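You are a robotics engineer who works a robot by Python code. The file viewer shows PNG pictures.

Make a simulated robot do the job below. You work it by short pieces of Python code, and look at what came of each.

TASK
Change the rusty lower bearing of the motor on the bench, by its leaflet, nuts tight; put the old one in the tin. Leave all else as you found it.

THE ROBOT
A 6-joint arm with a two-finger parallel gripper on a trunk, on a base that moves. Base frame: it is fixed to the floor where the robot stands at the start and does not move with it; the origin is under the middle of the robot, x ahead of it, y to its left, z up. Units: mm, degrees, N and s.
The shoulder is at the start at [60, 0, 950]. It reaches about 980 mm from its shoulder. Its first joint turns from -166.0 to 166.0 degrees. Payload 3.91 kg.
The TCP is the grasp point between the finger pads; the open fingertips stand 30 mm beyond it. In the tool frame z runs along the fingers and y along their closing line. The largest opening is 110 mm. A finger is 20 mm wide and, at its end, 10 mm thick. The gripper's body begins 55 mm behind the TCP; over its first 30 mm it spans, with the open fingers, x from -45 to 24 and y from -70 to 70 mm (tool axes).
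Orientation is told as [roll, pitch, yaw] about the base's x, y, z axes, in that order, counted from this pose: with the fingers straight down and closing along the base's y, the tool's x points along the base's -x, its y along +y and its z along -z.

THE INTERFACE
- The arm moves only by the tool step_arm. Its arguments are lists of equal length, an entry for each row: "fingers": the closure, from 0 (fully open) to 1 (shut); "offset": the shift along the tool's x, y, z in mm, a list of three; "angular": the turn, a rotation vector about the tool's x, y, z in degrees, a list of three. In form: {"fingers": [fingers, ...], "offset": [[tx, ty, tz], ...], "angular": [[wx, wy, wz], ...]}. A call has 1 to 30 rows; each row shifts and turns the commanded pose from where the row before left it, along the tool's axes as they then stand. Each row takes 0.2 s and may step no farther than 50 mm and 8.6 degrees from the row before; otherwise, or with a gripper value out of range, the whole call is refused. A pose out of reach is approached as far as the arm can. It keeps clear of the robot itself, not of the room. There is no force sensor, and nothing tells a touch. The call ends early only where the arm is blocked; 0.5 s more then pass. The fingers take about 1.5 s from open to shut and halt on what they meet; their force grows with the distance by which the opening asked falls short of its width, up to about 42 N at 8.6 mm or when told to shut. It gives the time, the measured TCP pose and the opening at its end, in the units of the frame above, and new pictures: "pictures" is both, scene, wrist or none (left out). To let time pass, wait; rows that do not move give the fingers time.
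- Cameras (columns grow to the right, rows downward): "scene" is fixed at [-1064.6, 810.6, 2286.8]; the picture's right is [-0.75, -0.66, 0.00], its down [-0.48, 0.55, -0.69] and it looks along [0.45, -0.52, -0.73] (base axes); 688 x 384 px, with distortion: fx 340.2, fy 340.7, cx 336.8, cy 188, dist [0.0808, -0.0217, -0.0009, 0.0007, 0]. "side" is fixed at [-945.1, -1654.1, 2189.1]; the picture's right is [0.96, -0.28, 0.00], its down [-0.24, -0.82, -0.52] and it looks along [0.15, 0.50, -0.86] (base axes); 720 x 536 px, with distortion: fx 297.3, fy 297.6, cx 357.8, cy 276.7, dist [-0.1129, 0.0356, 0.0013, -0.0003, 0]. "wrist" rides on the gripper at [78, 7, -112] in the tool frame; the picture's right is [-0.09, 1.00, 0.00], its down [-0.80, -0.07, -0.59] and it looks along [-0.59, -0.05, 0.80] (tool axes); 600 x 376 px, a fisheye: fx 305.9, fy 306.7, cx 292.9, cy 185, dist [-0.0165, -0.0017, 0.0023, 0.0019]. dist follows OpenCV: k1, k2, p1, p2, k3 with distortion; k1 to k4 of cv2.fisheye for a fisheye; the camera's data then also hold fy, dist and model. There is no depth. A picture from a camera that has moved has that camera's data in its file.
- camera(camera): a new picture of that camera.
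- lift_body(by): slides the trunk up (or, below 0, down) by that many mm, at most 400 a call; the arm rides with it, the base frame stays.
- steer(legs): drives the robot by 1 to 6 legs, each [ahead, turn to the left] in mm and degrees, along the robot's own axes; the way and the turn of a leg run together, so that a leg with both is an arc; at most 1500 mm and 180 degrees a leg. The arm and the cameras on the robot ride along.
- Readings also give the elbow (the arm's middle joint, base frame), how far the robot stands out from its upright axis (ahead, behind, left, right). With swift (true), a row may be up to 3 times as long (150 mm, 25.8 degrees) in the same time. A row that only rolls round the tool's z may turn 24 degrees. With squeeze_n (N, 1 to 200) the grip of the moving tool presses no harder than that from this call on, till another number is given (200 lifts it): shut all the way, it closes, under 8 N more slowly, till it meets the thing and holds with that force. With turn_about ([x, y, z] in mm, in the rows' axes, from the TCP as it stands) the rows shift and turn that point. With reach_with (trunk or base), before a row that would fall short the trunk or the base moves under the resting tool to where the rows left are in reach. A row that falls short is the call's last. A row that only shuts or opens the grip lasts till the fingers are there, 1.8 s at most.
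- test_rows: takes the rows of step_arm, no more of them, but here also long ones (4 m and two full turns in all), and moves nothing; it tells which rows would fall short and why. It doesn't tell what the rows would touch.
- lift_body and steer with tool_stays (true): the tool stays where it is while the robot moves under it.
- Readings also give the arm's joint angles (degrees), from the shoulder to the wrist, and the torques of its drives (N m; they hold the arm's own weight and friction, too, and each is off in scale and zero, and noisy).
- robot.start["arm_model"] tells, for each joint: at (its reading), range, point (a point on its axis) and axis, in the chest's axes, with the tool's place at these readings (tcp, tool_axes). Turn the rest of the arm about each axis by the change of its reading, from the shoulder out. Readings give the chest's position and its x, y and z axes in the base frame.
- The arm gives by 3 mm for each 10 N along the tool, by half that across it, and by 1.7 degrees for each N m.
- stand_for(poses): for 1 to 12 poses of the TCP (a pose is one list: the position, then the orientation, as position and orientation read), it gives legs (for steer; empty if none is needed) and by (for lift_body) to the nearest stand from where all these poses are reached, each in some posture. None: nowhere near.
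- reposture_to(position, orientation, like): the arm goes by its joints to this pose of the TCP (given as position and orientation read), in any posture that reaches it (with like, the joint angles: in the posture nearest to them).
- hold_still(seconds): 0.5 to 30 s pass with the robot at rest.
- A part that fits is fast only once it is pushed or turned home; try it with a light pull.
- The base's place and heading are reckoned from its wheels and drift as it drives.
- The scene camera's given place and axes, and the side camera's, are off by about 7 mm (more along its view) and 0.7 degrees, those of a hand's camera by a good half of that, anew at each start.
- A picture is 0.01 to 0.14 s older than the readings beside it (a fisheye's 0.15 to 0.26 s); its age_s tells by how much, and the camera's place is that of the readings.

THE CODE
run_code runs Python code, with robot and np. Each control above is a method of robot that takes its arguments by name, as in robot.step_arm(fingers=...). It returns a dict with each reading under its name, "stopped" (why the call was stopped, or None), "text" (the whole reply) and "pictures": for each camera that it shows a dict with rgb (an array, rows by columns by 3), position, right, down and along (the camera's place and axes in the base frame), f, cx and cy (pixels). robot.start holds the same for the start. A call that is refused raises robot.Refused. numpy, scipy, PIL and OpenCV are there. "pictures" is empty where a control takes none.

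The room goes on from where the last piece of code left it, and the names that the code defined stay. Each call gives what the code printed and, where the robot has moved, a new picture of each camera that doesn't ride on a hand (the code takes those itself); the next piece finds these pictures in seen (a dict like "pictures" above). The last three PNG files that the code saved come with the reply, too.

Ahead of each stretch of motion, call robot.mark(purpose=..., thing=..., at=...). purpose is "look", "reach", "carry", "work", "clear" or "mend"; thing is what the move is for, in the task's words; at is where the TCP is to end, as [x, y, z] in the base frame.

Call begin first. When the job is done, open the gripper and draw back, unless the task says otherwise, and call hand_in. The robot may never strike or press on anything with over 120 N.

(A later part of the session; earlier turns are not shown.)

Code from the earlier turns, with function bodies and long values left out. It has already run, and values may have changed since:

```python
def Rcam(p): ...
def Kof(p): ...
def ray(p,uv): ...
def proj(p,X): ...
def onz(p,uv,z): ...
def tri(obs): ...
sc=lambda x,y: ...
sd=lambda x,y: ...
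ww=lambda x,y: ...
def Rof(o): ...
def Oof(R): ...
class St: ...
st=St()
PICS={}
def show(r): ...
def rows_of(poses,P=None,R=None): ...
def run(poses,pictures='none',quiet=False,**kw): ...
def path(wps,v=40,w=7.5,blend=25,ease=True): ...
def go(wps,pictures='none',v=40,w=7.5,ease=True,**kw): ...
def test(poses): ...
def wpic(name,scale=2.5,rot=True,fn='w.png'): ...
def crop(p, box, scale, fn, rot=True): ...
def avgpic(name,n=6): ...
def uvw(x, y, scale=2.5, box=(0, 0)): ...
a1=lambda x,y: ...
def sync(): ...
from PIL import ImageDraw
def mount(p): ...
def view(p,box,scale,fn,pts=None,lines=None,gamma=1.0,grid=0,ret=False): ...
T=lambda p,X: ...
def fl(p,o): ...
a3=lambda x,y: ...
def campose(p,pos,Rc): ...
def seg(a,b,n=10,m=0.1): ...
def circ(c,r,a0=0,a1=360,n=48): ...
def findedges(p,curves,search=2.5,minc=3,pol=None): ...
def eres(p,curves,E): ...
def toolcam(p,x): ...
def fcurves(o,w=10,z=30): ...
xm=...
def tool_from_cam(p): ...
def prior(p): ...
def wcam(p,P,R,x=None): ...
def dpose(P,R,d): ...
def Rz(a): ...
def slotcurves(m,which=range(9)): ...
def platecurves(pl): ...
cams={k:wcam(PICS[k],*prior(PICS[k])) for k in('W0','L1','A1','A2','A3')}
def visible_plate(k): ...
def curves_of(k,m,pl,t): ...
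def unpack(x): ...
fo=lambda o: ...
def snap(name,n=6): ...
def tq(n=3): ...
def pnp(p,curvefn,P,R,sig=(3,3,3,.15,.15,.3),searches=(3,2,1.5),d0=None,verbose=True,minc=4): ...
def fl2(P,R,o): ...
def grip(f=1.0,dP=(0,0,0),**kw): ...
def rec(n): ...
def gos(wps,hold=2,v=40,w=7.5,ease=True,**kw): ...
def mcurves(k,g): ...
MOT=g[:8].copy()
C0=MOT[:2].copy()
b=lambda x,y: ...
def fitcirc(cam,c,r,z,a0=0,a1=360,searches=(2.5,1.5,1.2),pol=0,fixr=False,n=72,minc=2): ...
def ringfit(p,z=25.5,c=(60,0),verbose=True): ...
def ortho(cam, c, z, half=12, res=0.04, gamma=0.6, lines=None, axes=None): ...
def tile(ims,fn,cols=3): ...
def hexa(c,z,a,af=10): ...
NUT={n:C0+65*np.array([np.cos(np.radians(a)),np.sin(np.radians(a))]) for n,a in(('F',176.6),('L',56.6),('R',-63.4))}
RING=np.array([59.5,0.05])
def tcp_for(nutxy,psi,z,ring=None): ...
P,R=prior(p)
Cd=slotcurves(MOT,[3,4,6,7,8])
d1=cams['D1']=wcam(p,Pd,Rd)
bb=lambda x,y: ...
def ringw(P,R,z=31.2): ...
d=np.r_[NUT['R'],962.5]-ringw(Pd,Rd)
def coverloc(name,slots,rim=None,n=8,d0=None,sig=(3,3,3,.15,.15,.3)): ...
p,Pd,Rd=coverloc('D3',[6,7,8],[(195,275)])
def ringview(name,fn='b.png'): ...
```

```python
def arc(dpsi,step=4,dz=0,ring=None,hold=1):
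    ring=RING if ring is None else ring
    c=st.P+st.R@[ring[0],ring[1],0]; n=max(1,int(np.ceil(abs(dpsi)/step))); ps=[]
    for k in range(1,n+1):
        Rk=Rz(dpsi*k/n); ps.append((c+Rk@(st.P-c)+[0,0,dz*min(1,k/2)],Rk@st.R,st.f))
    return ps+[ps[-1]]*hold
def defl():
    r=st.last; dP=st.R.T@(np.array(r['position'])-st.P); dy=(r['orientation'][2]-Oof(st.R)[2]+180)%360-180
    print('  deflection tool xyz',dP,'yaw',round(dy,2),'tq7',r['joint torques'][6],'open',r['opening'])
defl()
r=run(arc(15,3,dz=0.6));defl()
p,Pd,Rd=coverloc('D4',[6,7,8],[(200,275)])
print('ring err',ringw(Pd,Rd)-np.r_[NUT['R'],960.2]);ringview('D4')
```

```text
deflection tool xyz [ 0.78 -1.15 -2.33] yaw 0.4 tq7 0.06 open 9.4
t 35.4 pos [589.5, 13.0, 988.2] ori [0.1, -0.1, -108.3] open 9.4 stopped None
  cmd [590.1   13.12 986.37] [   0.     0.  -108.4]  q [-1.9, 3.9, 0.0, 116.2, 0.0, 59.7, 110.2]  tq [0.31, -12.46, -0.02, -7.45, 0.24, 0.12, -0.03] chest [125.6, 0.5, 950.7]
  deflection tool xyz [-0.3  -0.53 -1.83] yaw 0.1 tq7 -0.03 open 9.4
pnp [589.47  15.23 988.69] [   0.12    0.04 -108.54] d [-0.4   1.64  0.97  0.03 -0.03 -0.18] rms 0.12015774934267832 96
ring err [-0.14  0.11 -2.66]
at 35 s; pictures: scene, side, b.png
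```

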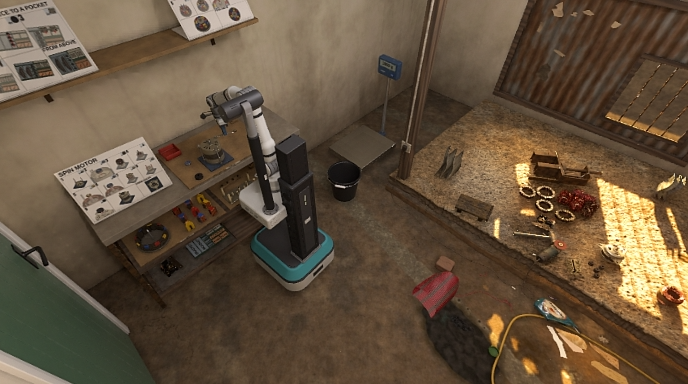

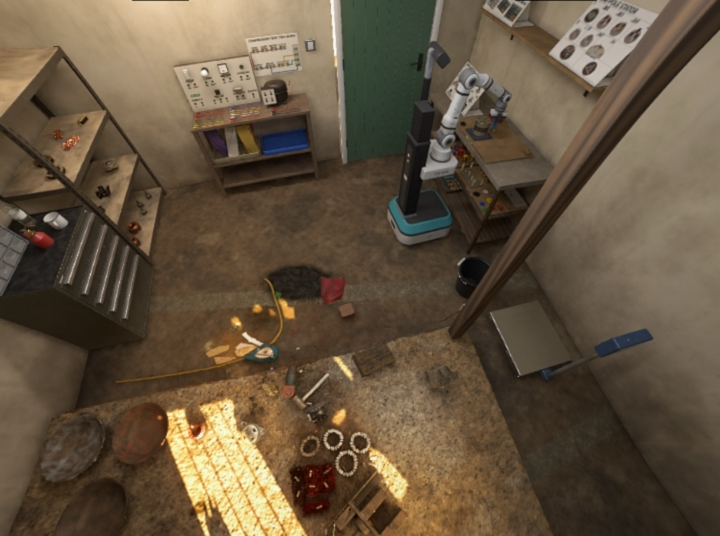

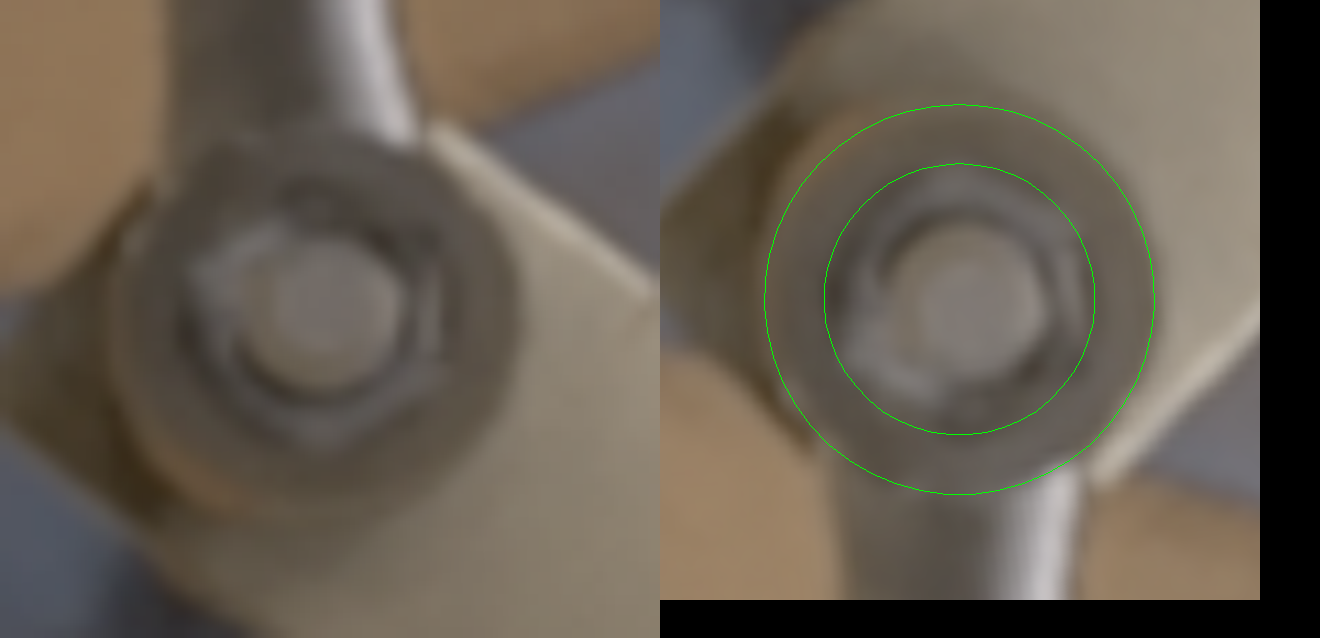

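```python
r=run(arc(45,7.5,dz=0.3));defl()
p=snap('D5',8);ringview('D5')
```

```text
t 37.0 pos [634.6, 16.1, 988.1] ori [0.3, 0.1, -63.6] open 9.4 stopped None
  cmd [635.52  16.34 986.67] [  0.    0.  -63.4]  q [-2.0, 9.9, 0.0, 108.7, 0.2, 61.2, 65.5]  tq [0.29, -16.79, -0.34, -7.07, -0.04, 0.6, -0.04] chest [126.0, 0.6, 950.6]
  deflection tool xyz [ 0.2  -0.93 -1.43] yaw -0.2 tq7 -0.04 open 9.4
at 37 s; pictures: scene, side, b.png
```

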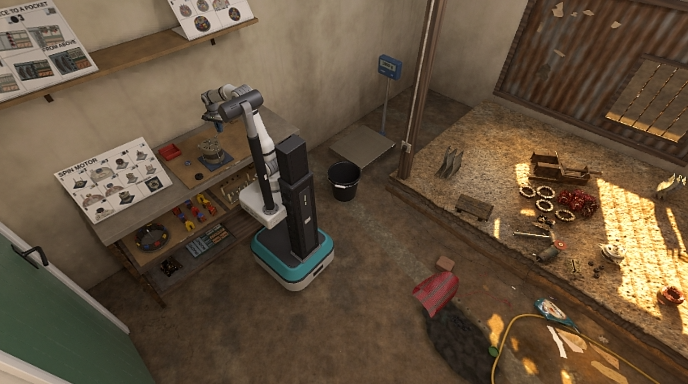

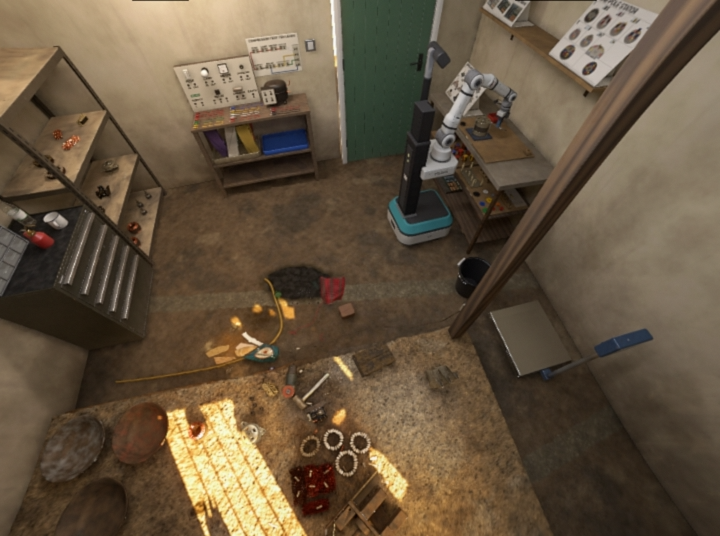

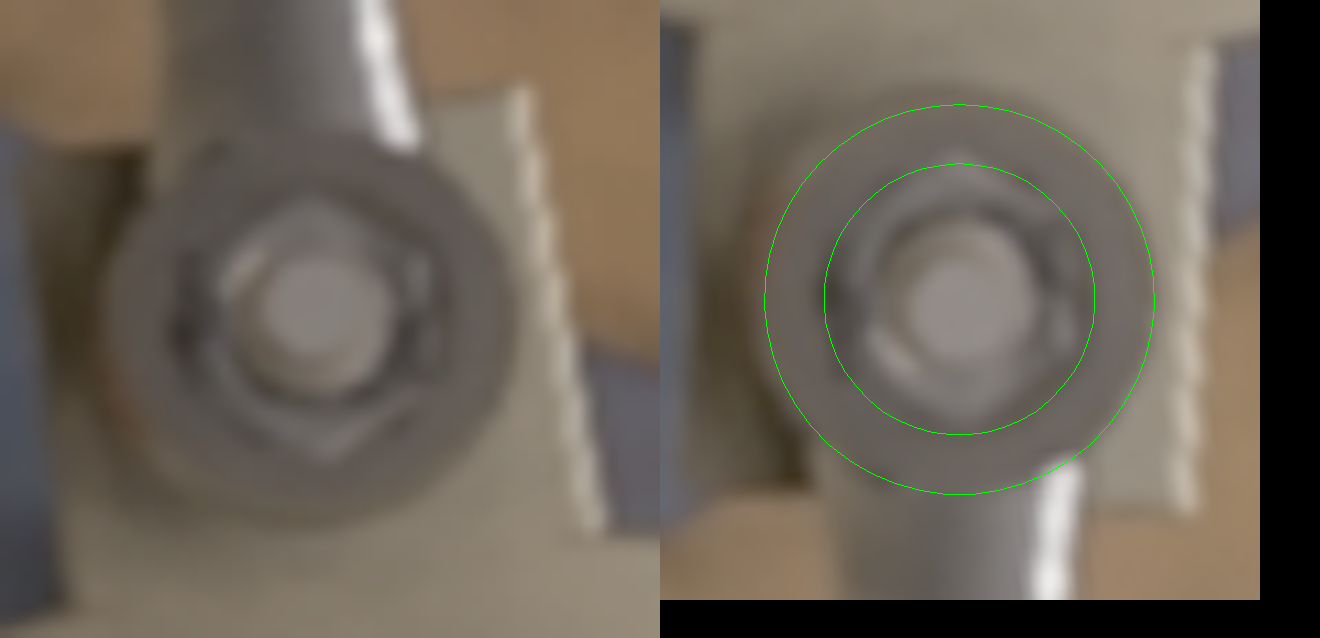

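```python
from PIL import ImageOps
ims=[]
for k in('D3','D4','D5'):
    im=ortho(toolcam(PICS[k],xm),RING,28.3,half=7.5,res=.035,gamma=1); ims.append(ImageOps.autocontrast(im.convert('L'),cutoff=1).convert('RGB'))
tile(ims,'a.png')
```

```text
at 37 s; pictures: a.png
```

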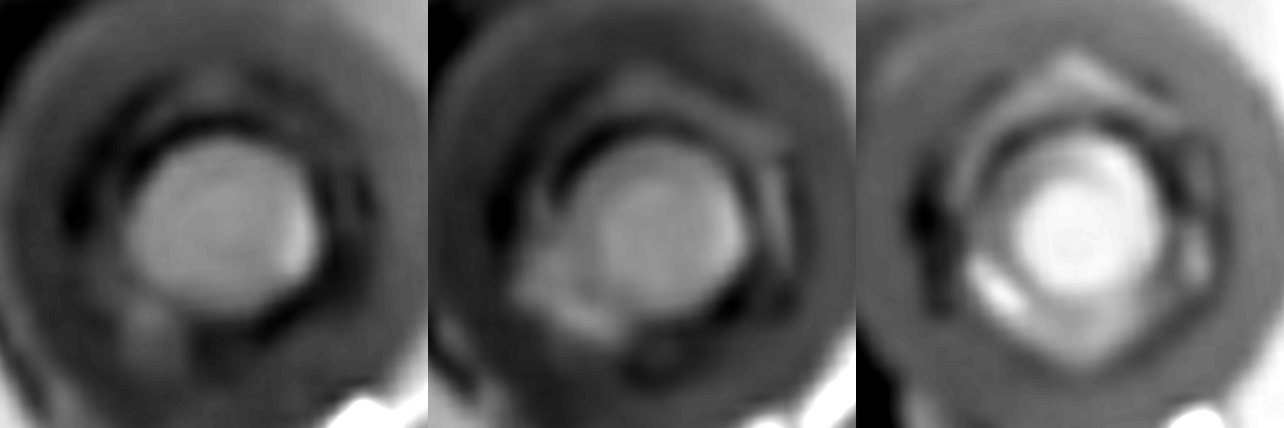

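```python
OFF=np.array([-0.35,1.8,1.4])
Pt=tcp_for(NUT['L'],-3.4,1000.2)-OFF
robot.mark(purpose='carry',thing='spanner to left nut',at=[float(v) for v in Pt])
r=gos([(st.P+[0,0,16],None,1,8),(Pt+[0,-3,6],[0,0,-3.4],1,30),(Pt,None,1,6)])
p,Pd,Rd=coverloc('E1',[0,1,2],[(-45,35)])
print('ring err',ringw(Pd,Rd)-np.r_[NUT['L'],960.2],Pd-st.P)
view(cams['E1'],(280,250,520,376),5,'a.png',gamma=.8,lines=slotcurves(MOT)+[circ([*NUT['L'],966],2.3)]);ringview('E1')
```

```text
t 40.1 pos [673.0, 179.8, 1000.4] ori [0.2, 0.1, -3.4] open 9.4 stopped None
  cmd [675.07 178.52 998.8 ] [ 0.   0.  -3.4]  q [-20.1, 19.0, 0.0, 94.1, 0.3, 66.9, 23.3]  tq [0.04, -21.36, -0.27, -8.86, -0.06, 0.04, 0.06] chest [125.8, 0.7, 950.6]
pnp [ 673.21  180.66 1000.82] [ 0.22  0.13 -3.25] d [-0.47  0.26  0.65 -0.02 -0.01  0.14] rms 0.2260694605793818 96
ring err [-1.58  0.3   9.55] [-1.86  2.14  2.02]
at 40 s; pictures: scene, side, a.png, b.png
```

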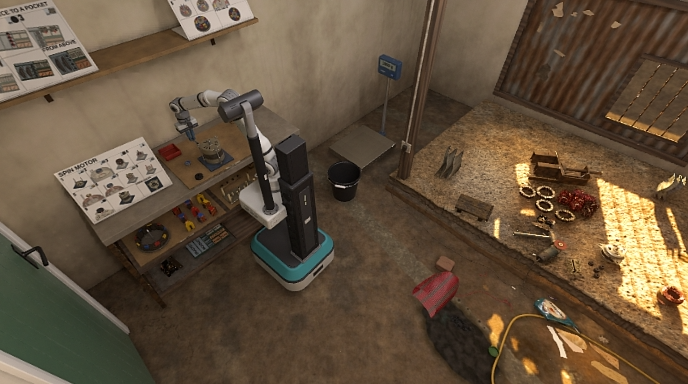

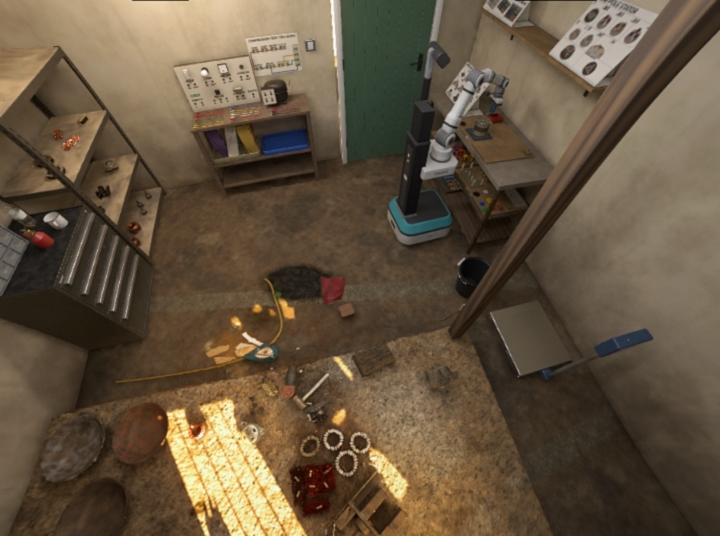

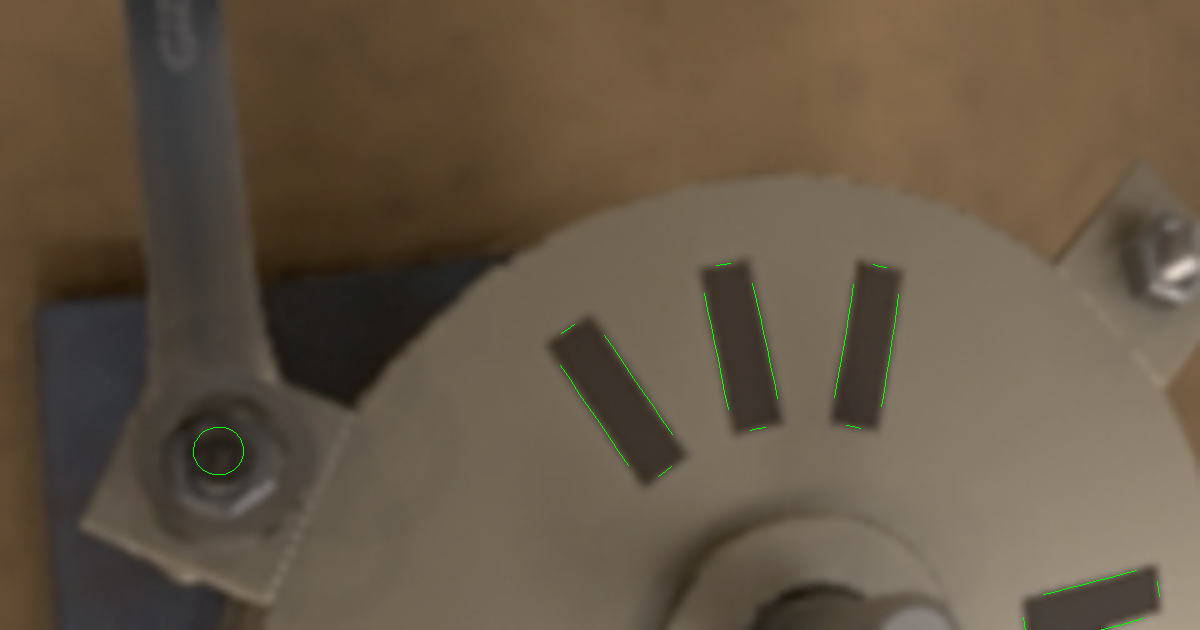

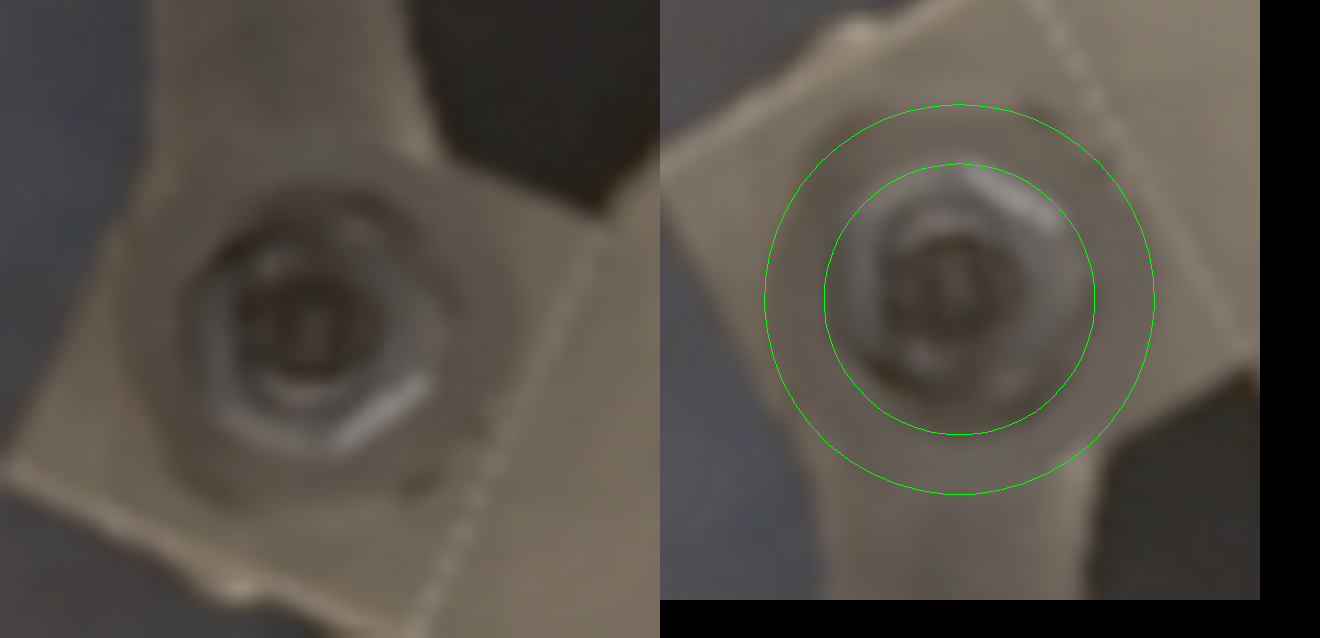

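```python
def ring_down(name,nut,slots,rim,ztarget,Pd,Rd,v=3):
    e=ringw(Pd,Rd)-np.r_[NUT[nut],ztarget]
    r=gos([(st.P-[e[0],e[1],min(2.0,e[2]*.2)],None,1,3),(st.P-e,None,1,v)])
    p,Pd,Rd=coverloc(name,slots,rim)
    print('ring err',ringw(Pd,Rd)-np.r_[NUT[nut],960.2],'off',Pd-st.P); ringview(name); return Pd,Rd
robot.mark(purpose='work',thing='spanner on left nut',at=[float(v) for v in st.P+[1.6,-.3,-12]])
Pd,Rd=ring_down('E2','L',[0,1,2],[(-45,35)],963.5,Pd,Rd)
e=ringw(Pd,Rd)[:2]-NUT['L']
if np.linalg.norm(e)<0.9:
    Pd,Rd=ring_down('E3','L',[0,1,2],[(-45,35)],956.8,Pd,Rd)
```

```text
t 41.4 pos [675.0, 178.8, 993.0] ori [0.2, 0.2, -3.4] open 9.4 stopped None
  cmd [676.65 178.22 992.55] [ 0.   0.  -3.4]  q [-19.9, 19.5, 0.0, 94.5, 0.3, 66.0, 23.2]  tq [0.45, -20.39, -0.17, -8.68, 0.05, -0.05, -0.01] chest [125.8, 0.6, 950.6]
pnp [674.67 179.6  993.87] [ 0.18  0.15 -3.32] d [-0.6   0.    0.93 -0.02 -0.02  0.03] rms 0.17813197812382345 96
ring err [-0.13 -0.7   2.63] off [-1.98  1.39  1.32]
t 42.7 pos [675.0, 179.1, 986.8] ori [0.0, 0.1, -3.4] open 9.4 stopped None
  cmd [676.78 178.91 986.52] [ 0.   0.  -3.4]  q [-20.1, 19.7, 0.0, 95.0, -0.1, 65.3, 23.6]  tq [0.84, -20.31, -0.38, -8.82, -0.07, 0.0, 0.03] chest [125.7, 0.6, 950.7]
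pnp [674.58 180.17 988.48] [-0.1   0.04 -3.35] d [-0.63  0.34  1.28 -0.04 -0.02  0.06] rms 0.2173923130871436 96
ring err [-0.16 -0.25 -2.89] off [-2.2   1.26  1.96]
at 43 s; pictures: scene, side, b.png
```

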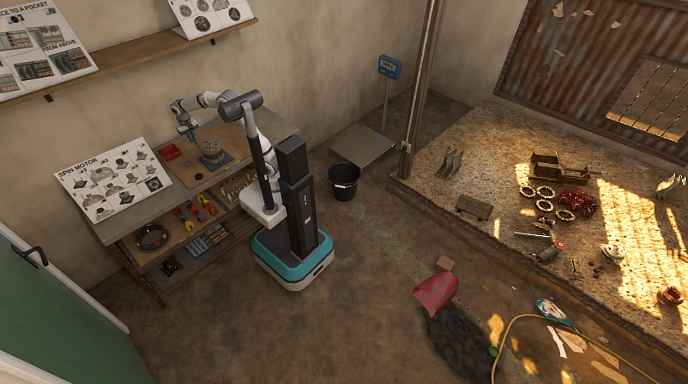

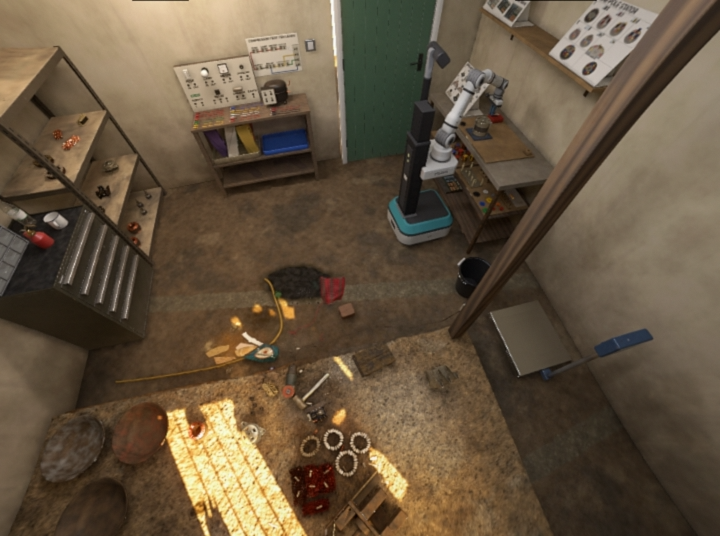

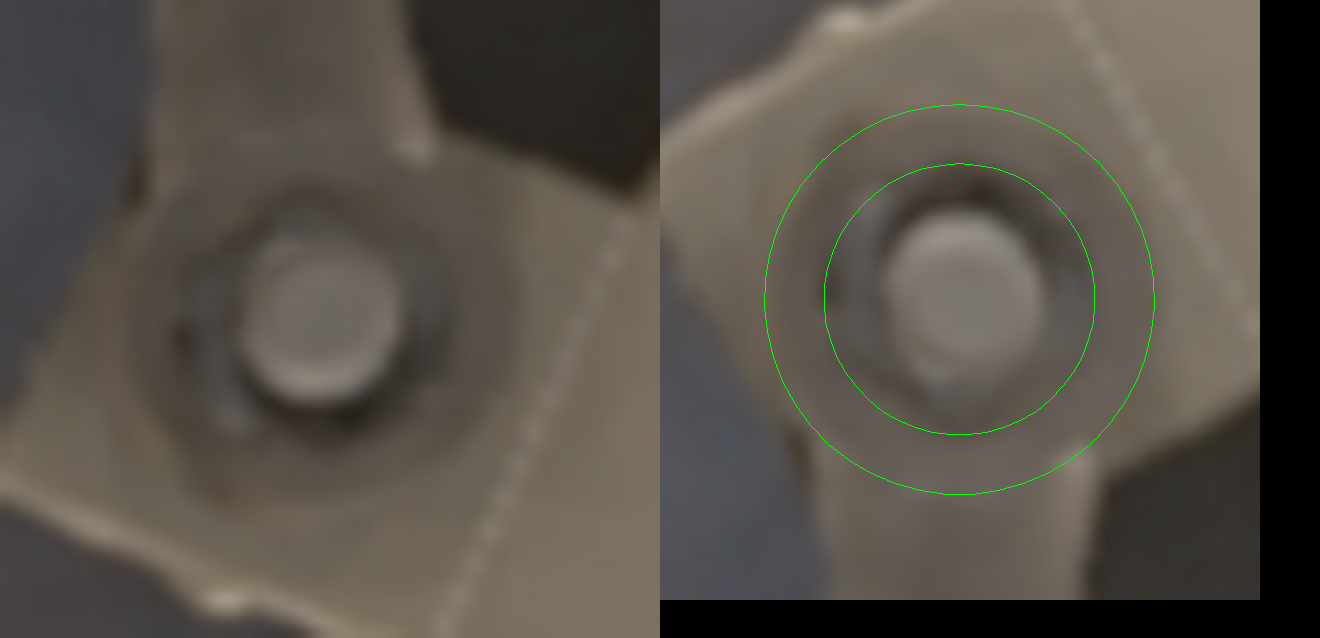

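```python
defl()
for k in range(4):
    r=run(arc(3,3,hold=0),quiet=True);print(r['orientation'],r['joint torques']);defl()
r=run(arc(33,7,dz=0.3));defl()
p=snap('E4',8)
ims=[ImageOps.autocontrast(ortho(toolcam(PICS[k],xm),RING,28.3,half=7.5,res=.035,gamma=1).convert('L'),cutoff=1).convert('RGB') for k in('E3','E4')];tile(ims,'a.png')
```

```text
deflection tool xyz [ 1.79  0.08 -0.28] yaw 0.0 tq7 0.03 open 9.4
[-0.2, 0.1, -0.4] [0.42, -20.04, -0.21, -8.73, 0.27, 0.31, 0.0]
  deflection tool xyz [ 0.9   0.87 -1.98] yaw 0.0 tq7 0.0 open 9.4
[0.1, 0.2, 2.4] [0.03, -21.59, -0.22, -9.05, 0.03, -0.63, 0.02]
  deflection tool xyz [ 1.27  1.32 -1.58] yaw -0.2 tq7 0.02 open 9.4
[0.3, -0.2, 5.6] [1.02, -20.47, -0.33, -8.21, -0.45, 0.01, -0.04]
  deflection tool xyz [ 2.01  2.16 -2.18] yaw 0.0 tq7 -0.04 open 9.4
[0.3, 0.1, 8.3] [1.08, -20.97, -0.41, -8.94, -0.36, -0.16, -0.01]
  deflection tool xyz [ 0.71  0.88 -2.08] yaw -0.3 tq7 -0.01 open 9.4
t 46.7 pos [659.8, 222.9, 988.4] ori [-0.1, 0.1, 41.3] open 9.4 stopped None
  cmd [661.92 221.96 986.82] [ 0.   0.  41.6]  q [-25.1, 20.1, 0.0, 94.4, -0.1, 65.5, -16.1]  tq [1.53, -20.17, -0.36, -9.02, -0.48, 0.1, -0.04] chest [125.7, 0.8, 950.6]
  deflection tool xyz [ 0.96  2.11 -1.58] yaw -0.3 tq7 -0.04 open 9.4
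at 47 s; pictures: scene, side, a.png
```

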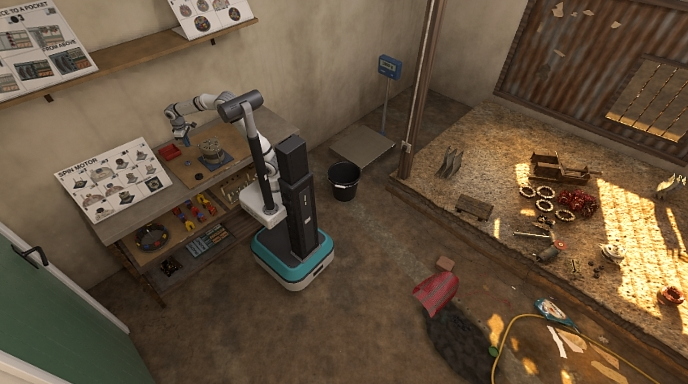

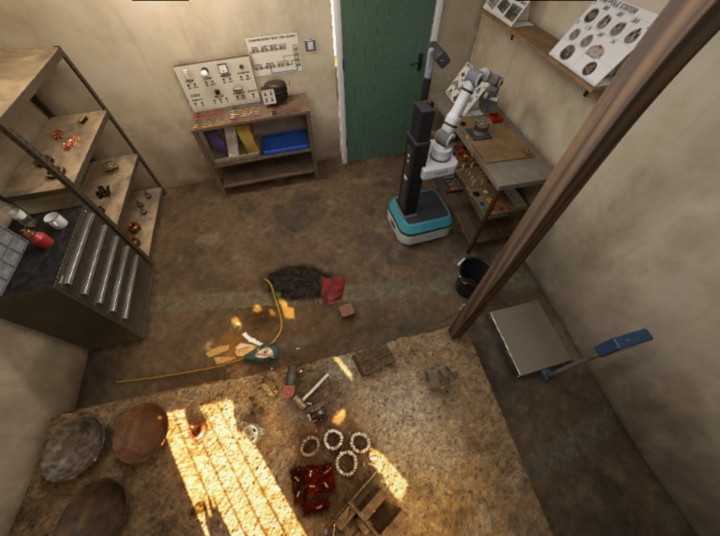

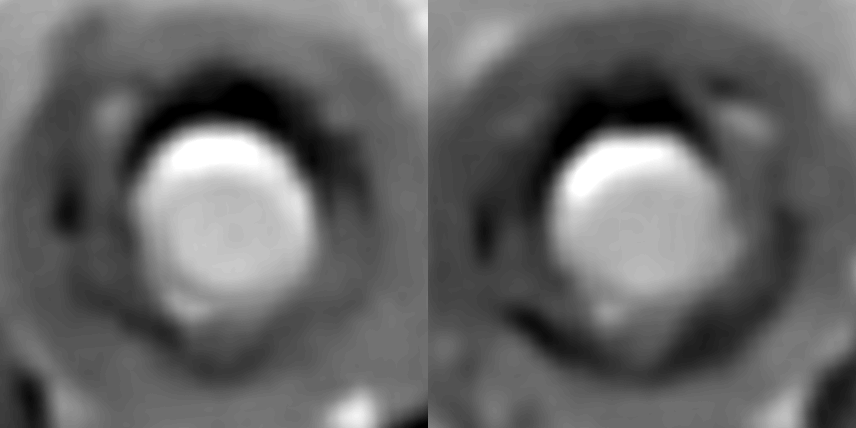

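```python
OFF=np.array([-1.6,1.6,1.6])
Pt=tcp_for(NUT['F'],86.6,1000.2)-OFF
robot.mark(purpose='carry',thing='spanner to front nut',at=[float(v) for v in Pt])
r=gos([(st.P+[0,0,16],None,1,8),([590,232,1006],[0,0,64],1,30),(Pt+[2,0,6],[0,0,86.6],1,30),(Pt,None,1,6)])
SF=([3,4,5,2,1],[(75,155)])
p,Pd,Rd=coverloc('F1',*SF)
print('ring err',ringw(Pd,Rd)-np.r_[NUT['F'],960.2],Pd-st.P)
view(cams['F1'],(280,200,560,376),4.5,'a.png',gamma=.8,lines=slotcurves(MOT)+[circ([*NUT['F'],966],2.3)]);ringview('F1')
```

```text
t 49.3 pos [518.7, 191.7, 999.1] ori [-0.1, -0.2, 86.8] open 9.4 stopped None
  cmd [519.84 191.28 998.6 ] [ 0.   0.  86.6]  q [-29.8, 0.5, 0.0, 118.3, 0.1, 61.0, -57.0]  tq [0.17, -12.13, -0.21, -9.09, -0.03, 0.08, 0.09] chest [125.7, 0.6, 950.6]
pnp [519.43 191.05 999.8 ] [-0.18 -0.12 86.62] d [ 0.6   0.07  1.49 -0.06 -0.06 -0.12] rms 0.2762753298051362 137
ring err [ 1.31 -1.77  8.28] [-0.41 -0.23  1.2 ]
at 49 s; pictures: scene, side, a.png, b.png
```

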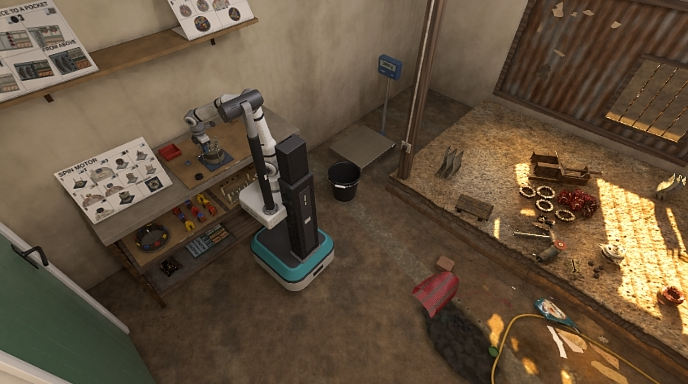

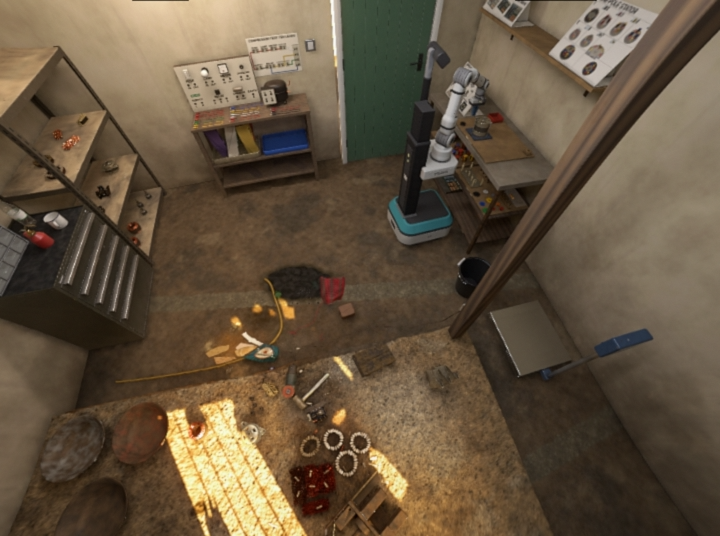

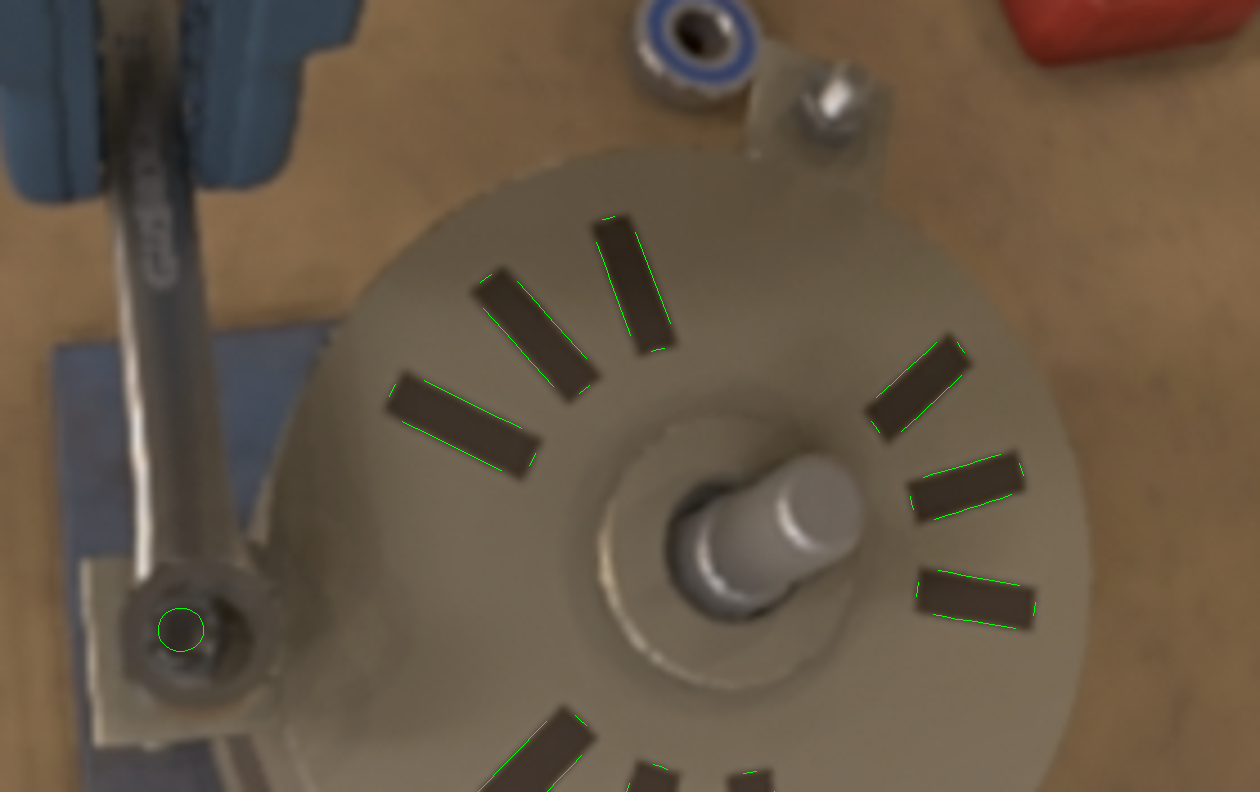

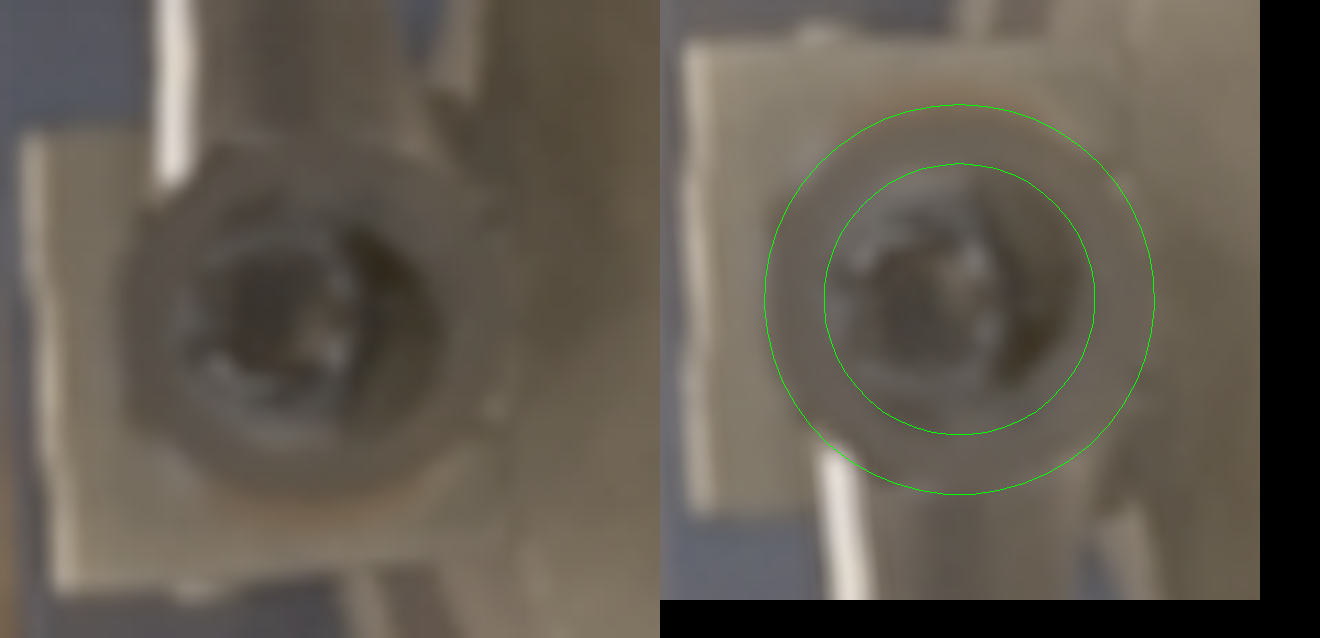

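```python
robot.mark(purpose='work',thing='spanner on front nut',at=[float(v) for v in st.P+[-1.3,1.8,-11]])
Pd,Rd=ring_down('F2','F',*SF,963.3,Pd,Rd)
e=ringw(Pd,Rd)[:2]-NUT['F']
if np.linalg.norm(e)<0.9:
    Pd,Rd=ring_down('F3','F',*SF,956.6,Pd,Rd)
    if ringw(Pd,Rd)[2]<958:
        r=run(arc(9,3,hold=0)+[],quiet=True);defl()
        r=run(arc(36,7,dz=0.3));defl()
        p=snap('F4',8)
        tile([ImageOps.autocontrast(ortho(toolcam(PICS[k],xm),RING,28.3,half=7.5,res=.035,gamma=1).convert('L'),cutoff=1).convert('RGB') for k in('F3','F4')],'a.png')
```

```text
t 50.6 pos [517.0, 193.1, 994.6] ori [-0.1, -0.2, 86.7] open 9.4 stopped None
  cmd [518.53 193.06 993.42] [ 0.   0.  86.6]  q [-30.1, 0.8, 0.0, 118.8, 0.1, 60.2, -56.7]  tq [0.37, -12.76, -0.32, -8.75, -0.03, 0.05, 0.05] chest [125.7, 0.6, 950.6]
pnp [518.1  193.06 994.26] [-0.14 -0.11 86.61] d [ 1.25  0.53  0.27 -0.01 -0.03 -0.12] rms 0.18834364018677424 138
ring err [-0.06  0.24  2.75] off [-0.43  0.01  0.84]
t 51.9 pos [516.9, 192.9, 988.5] ori [0.0, 0.0, 86.8] open 9.5 stopped None
  cmd [518.59 192.82 987.08] [ 0.   0.  86.6]  q [-30.2, 1.1, 0.0, 119.4, -0.1, 59.4, -56.4]  tq [0.89, -11.22, -0.07, -7.62, 0.18, -0.16, 0.0] chest [125.6, 0.6, 950.6]
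pnp [517.57 192.57 988.87] [-0.16  0.09 86.61] d [ 0.22  0.77  0.42 -0.08 -0.04 -0.11] rms 0.26862651727552317 135
ring err [-0.57 -0.37 -2.44] off [-1.01 -0.25  1.79]
  deflection tool xyz [-0.35  1.02 -0.52] yaw 0.1 tq7 0.05 open 9.5
t 54.4 pos [475.3, 178.1, 988.2] ori [0.0, 0.1, 131.6] open 9.5 stopped None
  cmd [475.54 177.96 987.38] [  0.    0.  131.6]  q [-31.6, -5.0, 0.0, 126.0, -0.1, 58.8, -99.9]  tq [0.65, -9.29, -0.14, -9.24, 0.05, 0.11, 0.08] chest [125.6, 0.6, 950.6]
  deflection tool xyz [-0.27  0.08 -0.82] yaw 0.0 tq7 0.08 open 9.5
at 54 s; pictures: scene, side, b.png, a.png
```

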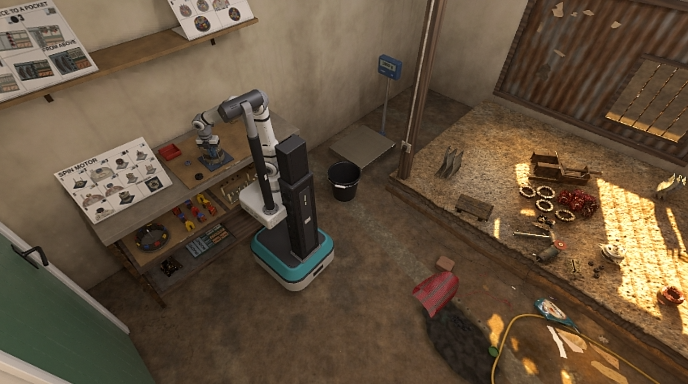

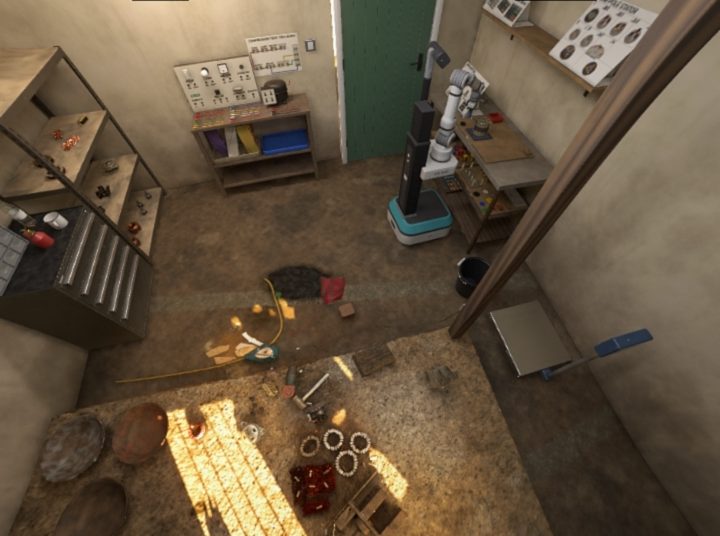

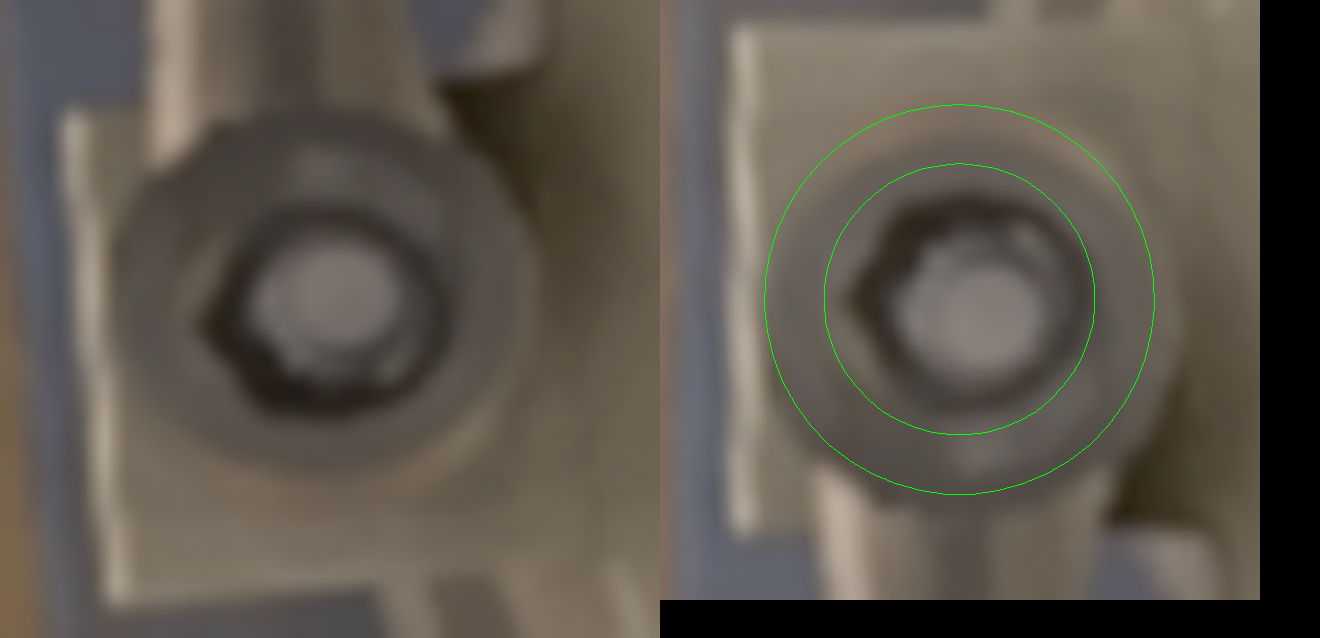

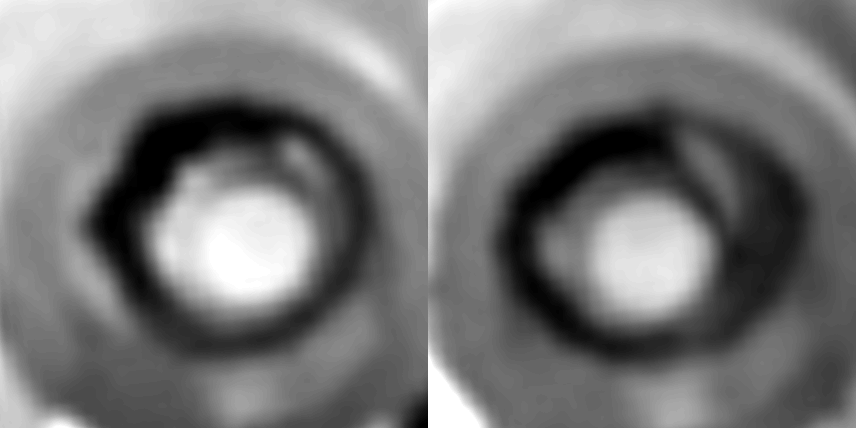

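```python
p=snap('F4',16)
tc=toolcam(p,xm)
ims=[view(PICS[k],(270,200,380,376),5,None,gamma=.7,ret=True) for k in('F2','F3','F4')];tile(ims,'a.png')
ims=[ortho(toolcam(PICS[k],xm),RING,25.5,res=.04,gamma=.7,lines=[circ([*RING,0],5.42),circ([*RING,0],7.8)]) for k in('F2','F4')];tile(ims,'b.png',2)
view(p,(230,125,400,260),7,'c.png',gamma=.7)
```

```text
at 54 s; pictures: a.png, b.png, c.png
```

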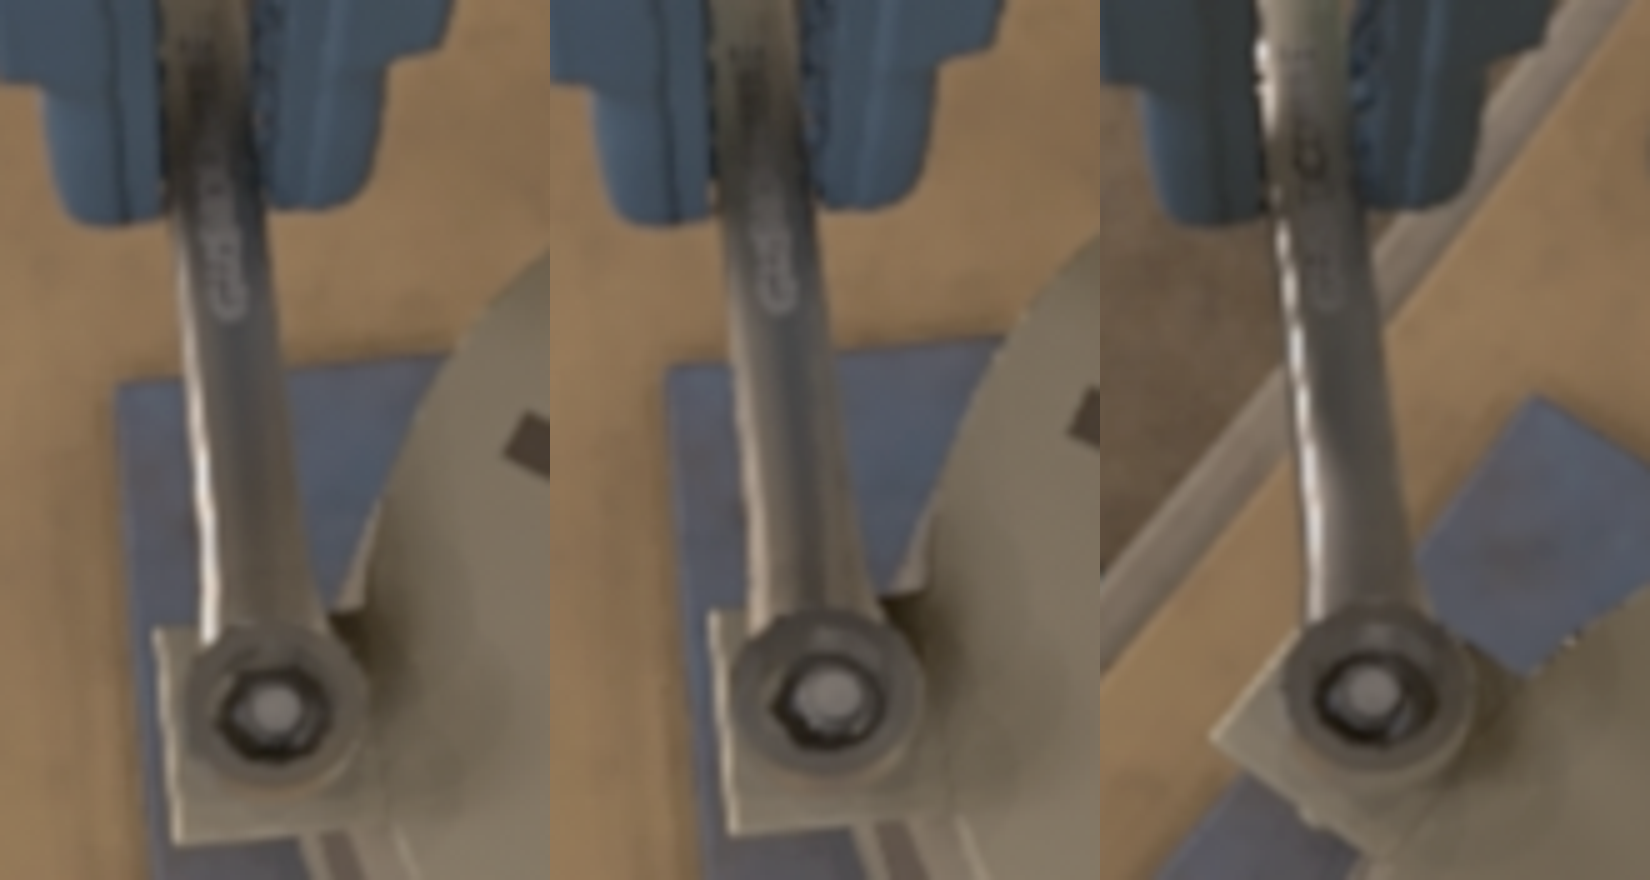

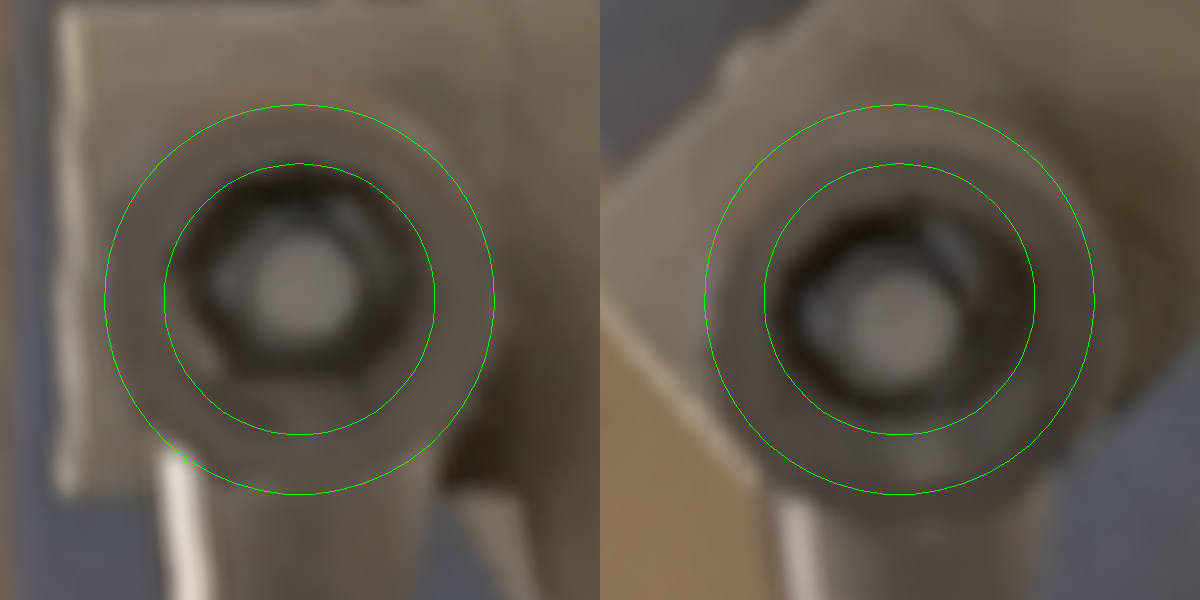

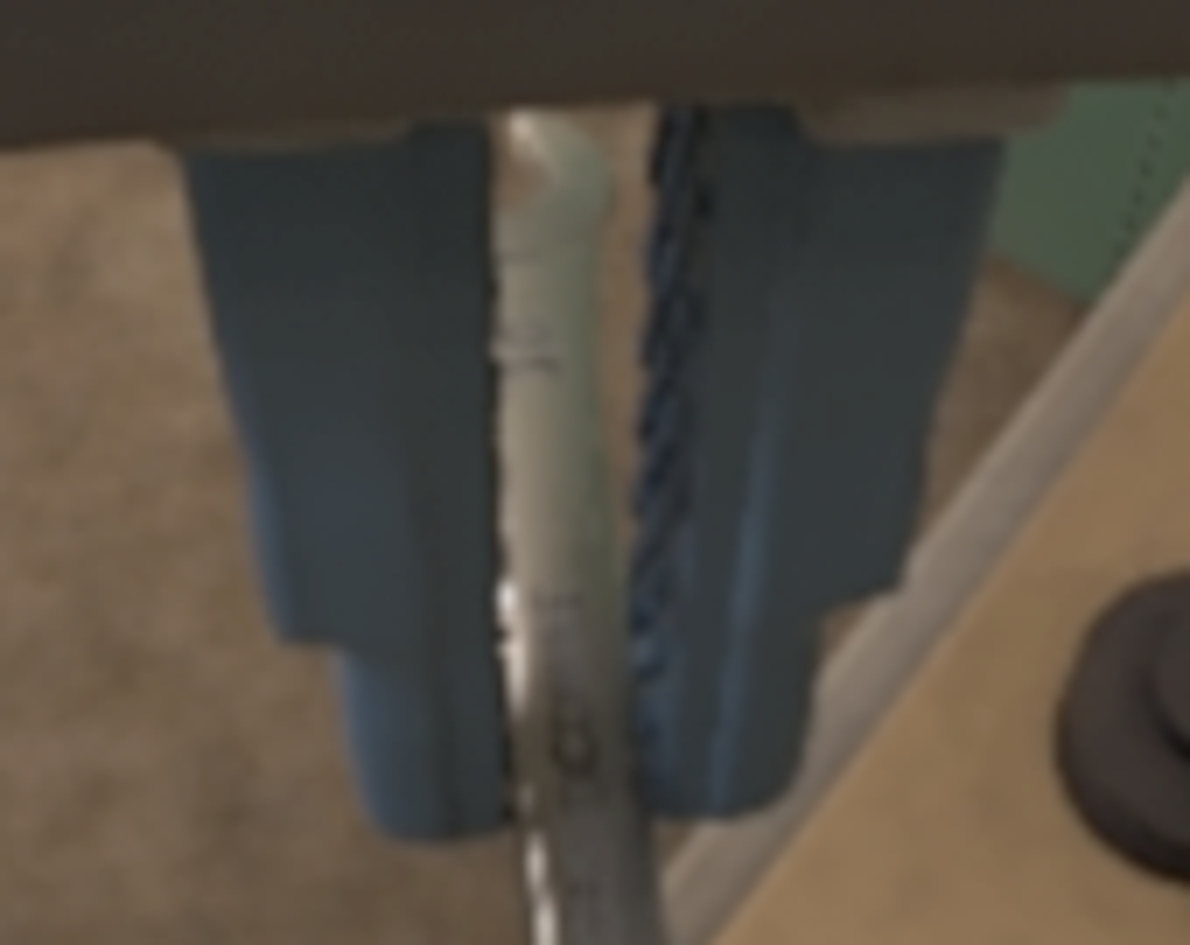

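```python
ks=['C2','D1','D3','D5','E1','E2','E3','E4','F1','F2','F3','F4']
def g2(im): return ImageOps.autocontrast(im.convert('L'),cutoff=1).convert('RGB')
tile([g2(view(PICS[k],(298,135,324,195),10,None,ret=True)) for k in ks],'a.png',6)
ims=[]
for k in ks:
    im=g2(ortho(toolcam(PICS[k],xm),RING,25.5,half=10.5,res=.075,gamma=1)); d=ImageDraw.Draw(im); n=im.width/2; rr=7.8/.075; d.ellipse([n-rr,n-rr,n+rr,n+rr],outline=(0,255,0)); d.text((3,3),k,fill=(255,0,0)); ims.append(im)
tile(ims,'b.png',4)
```

```text
at 54 s; pictures: a.png, b.png
```

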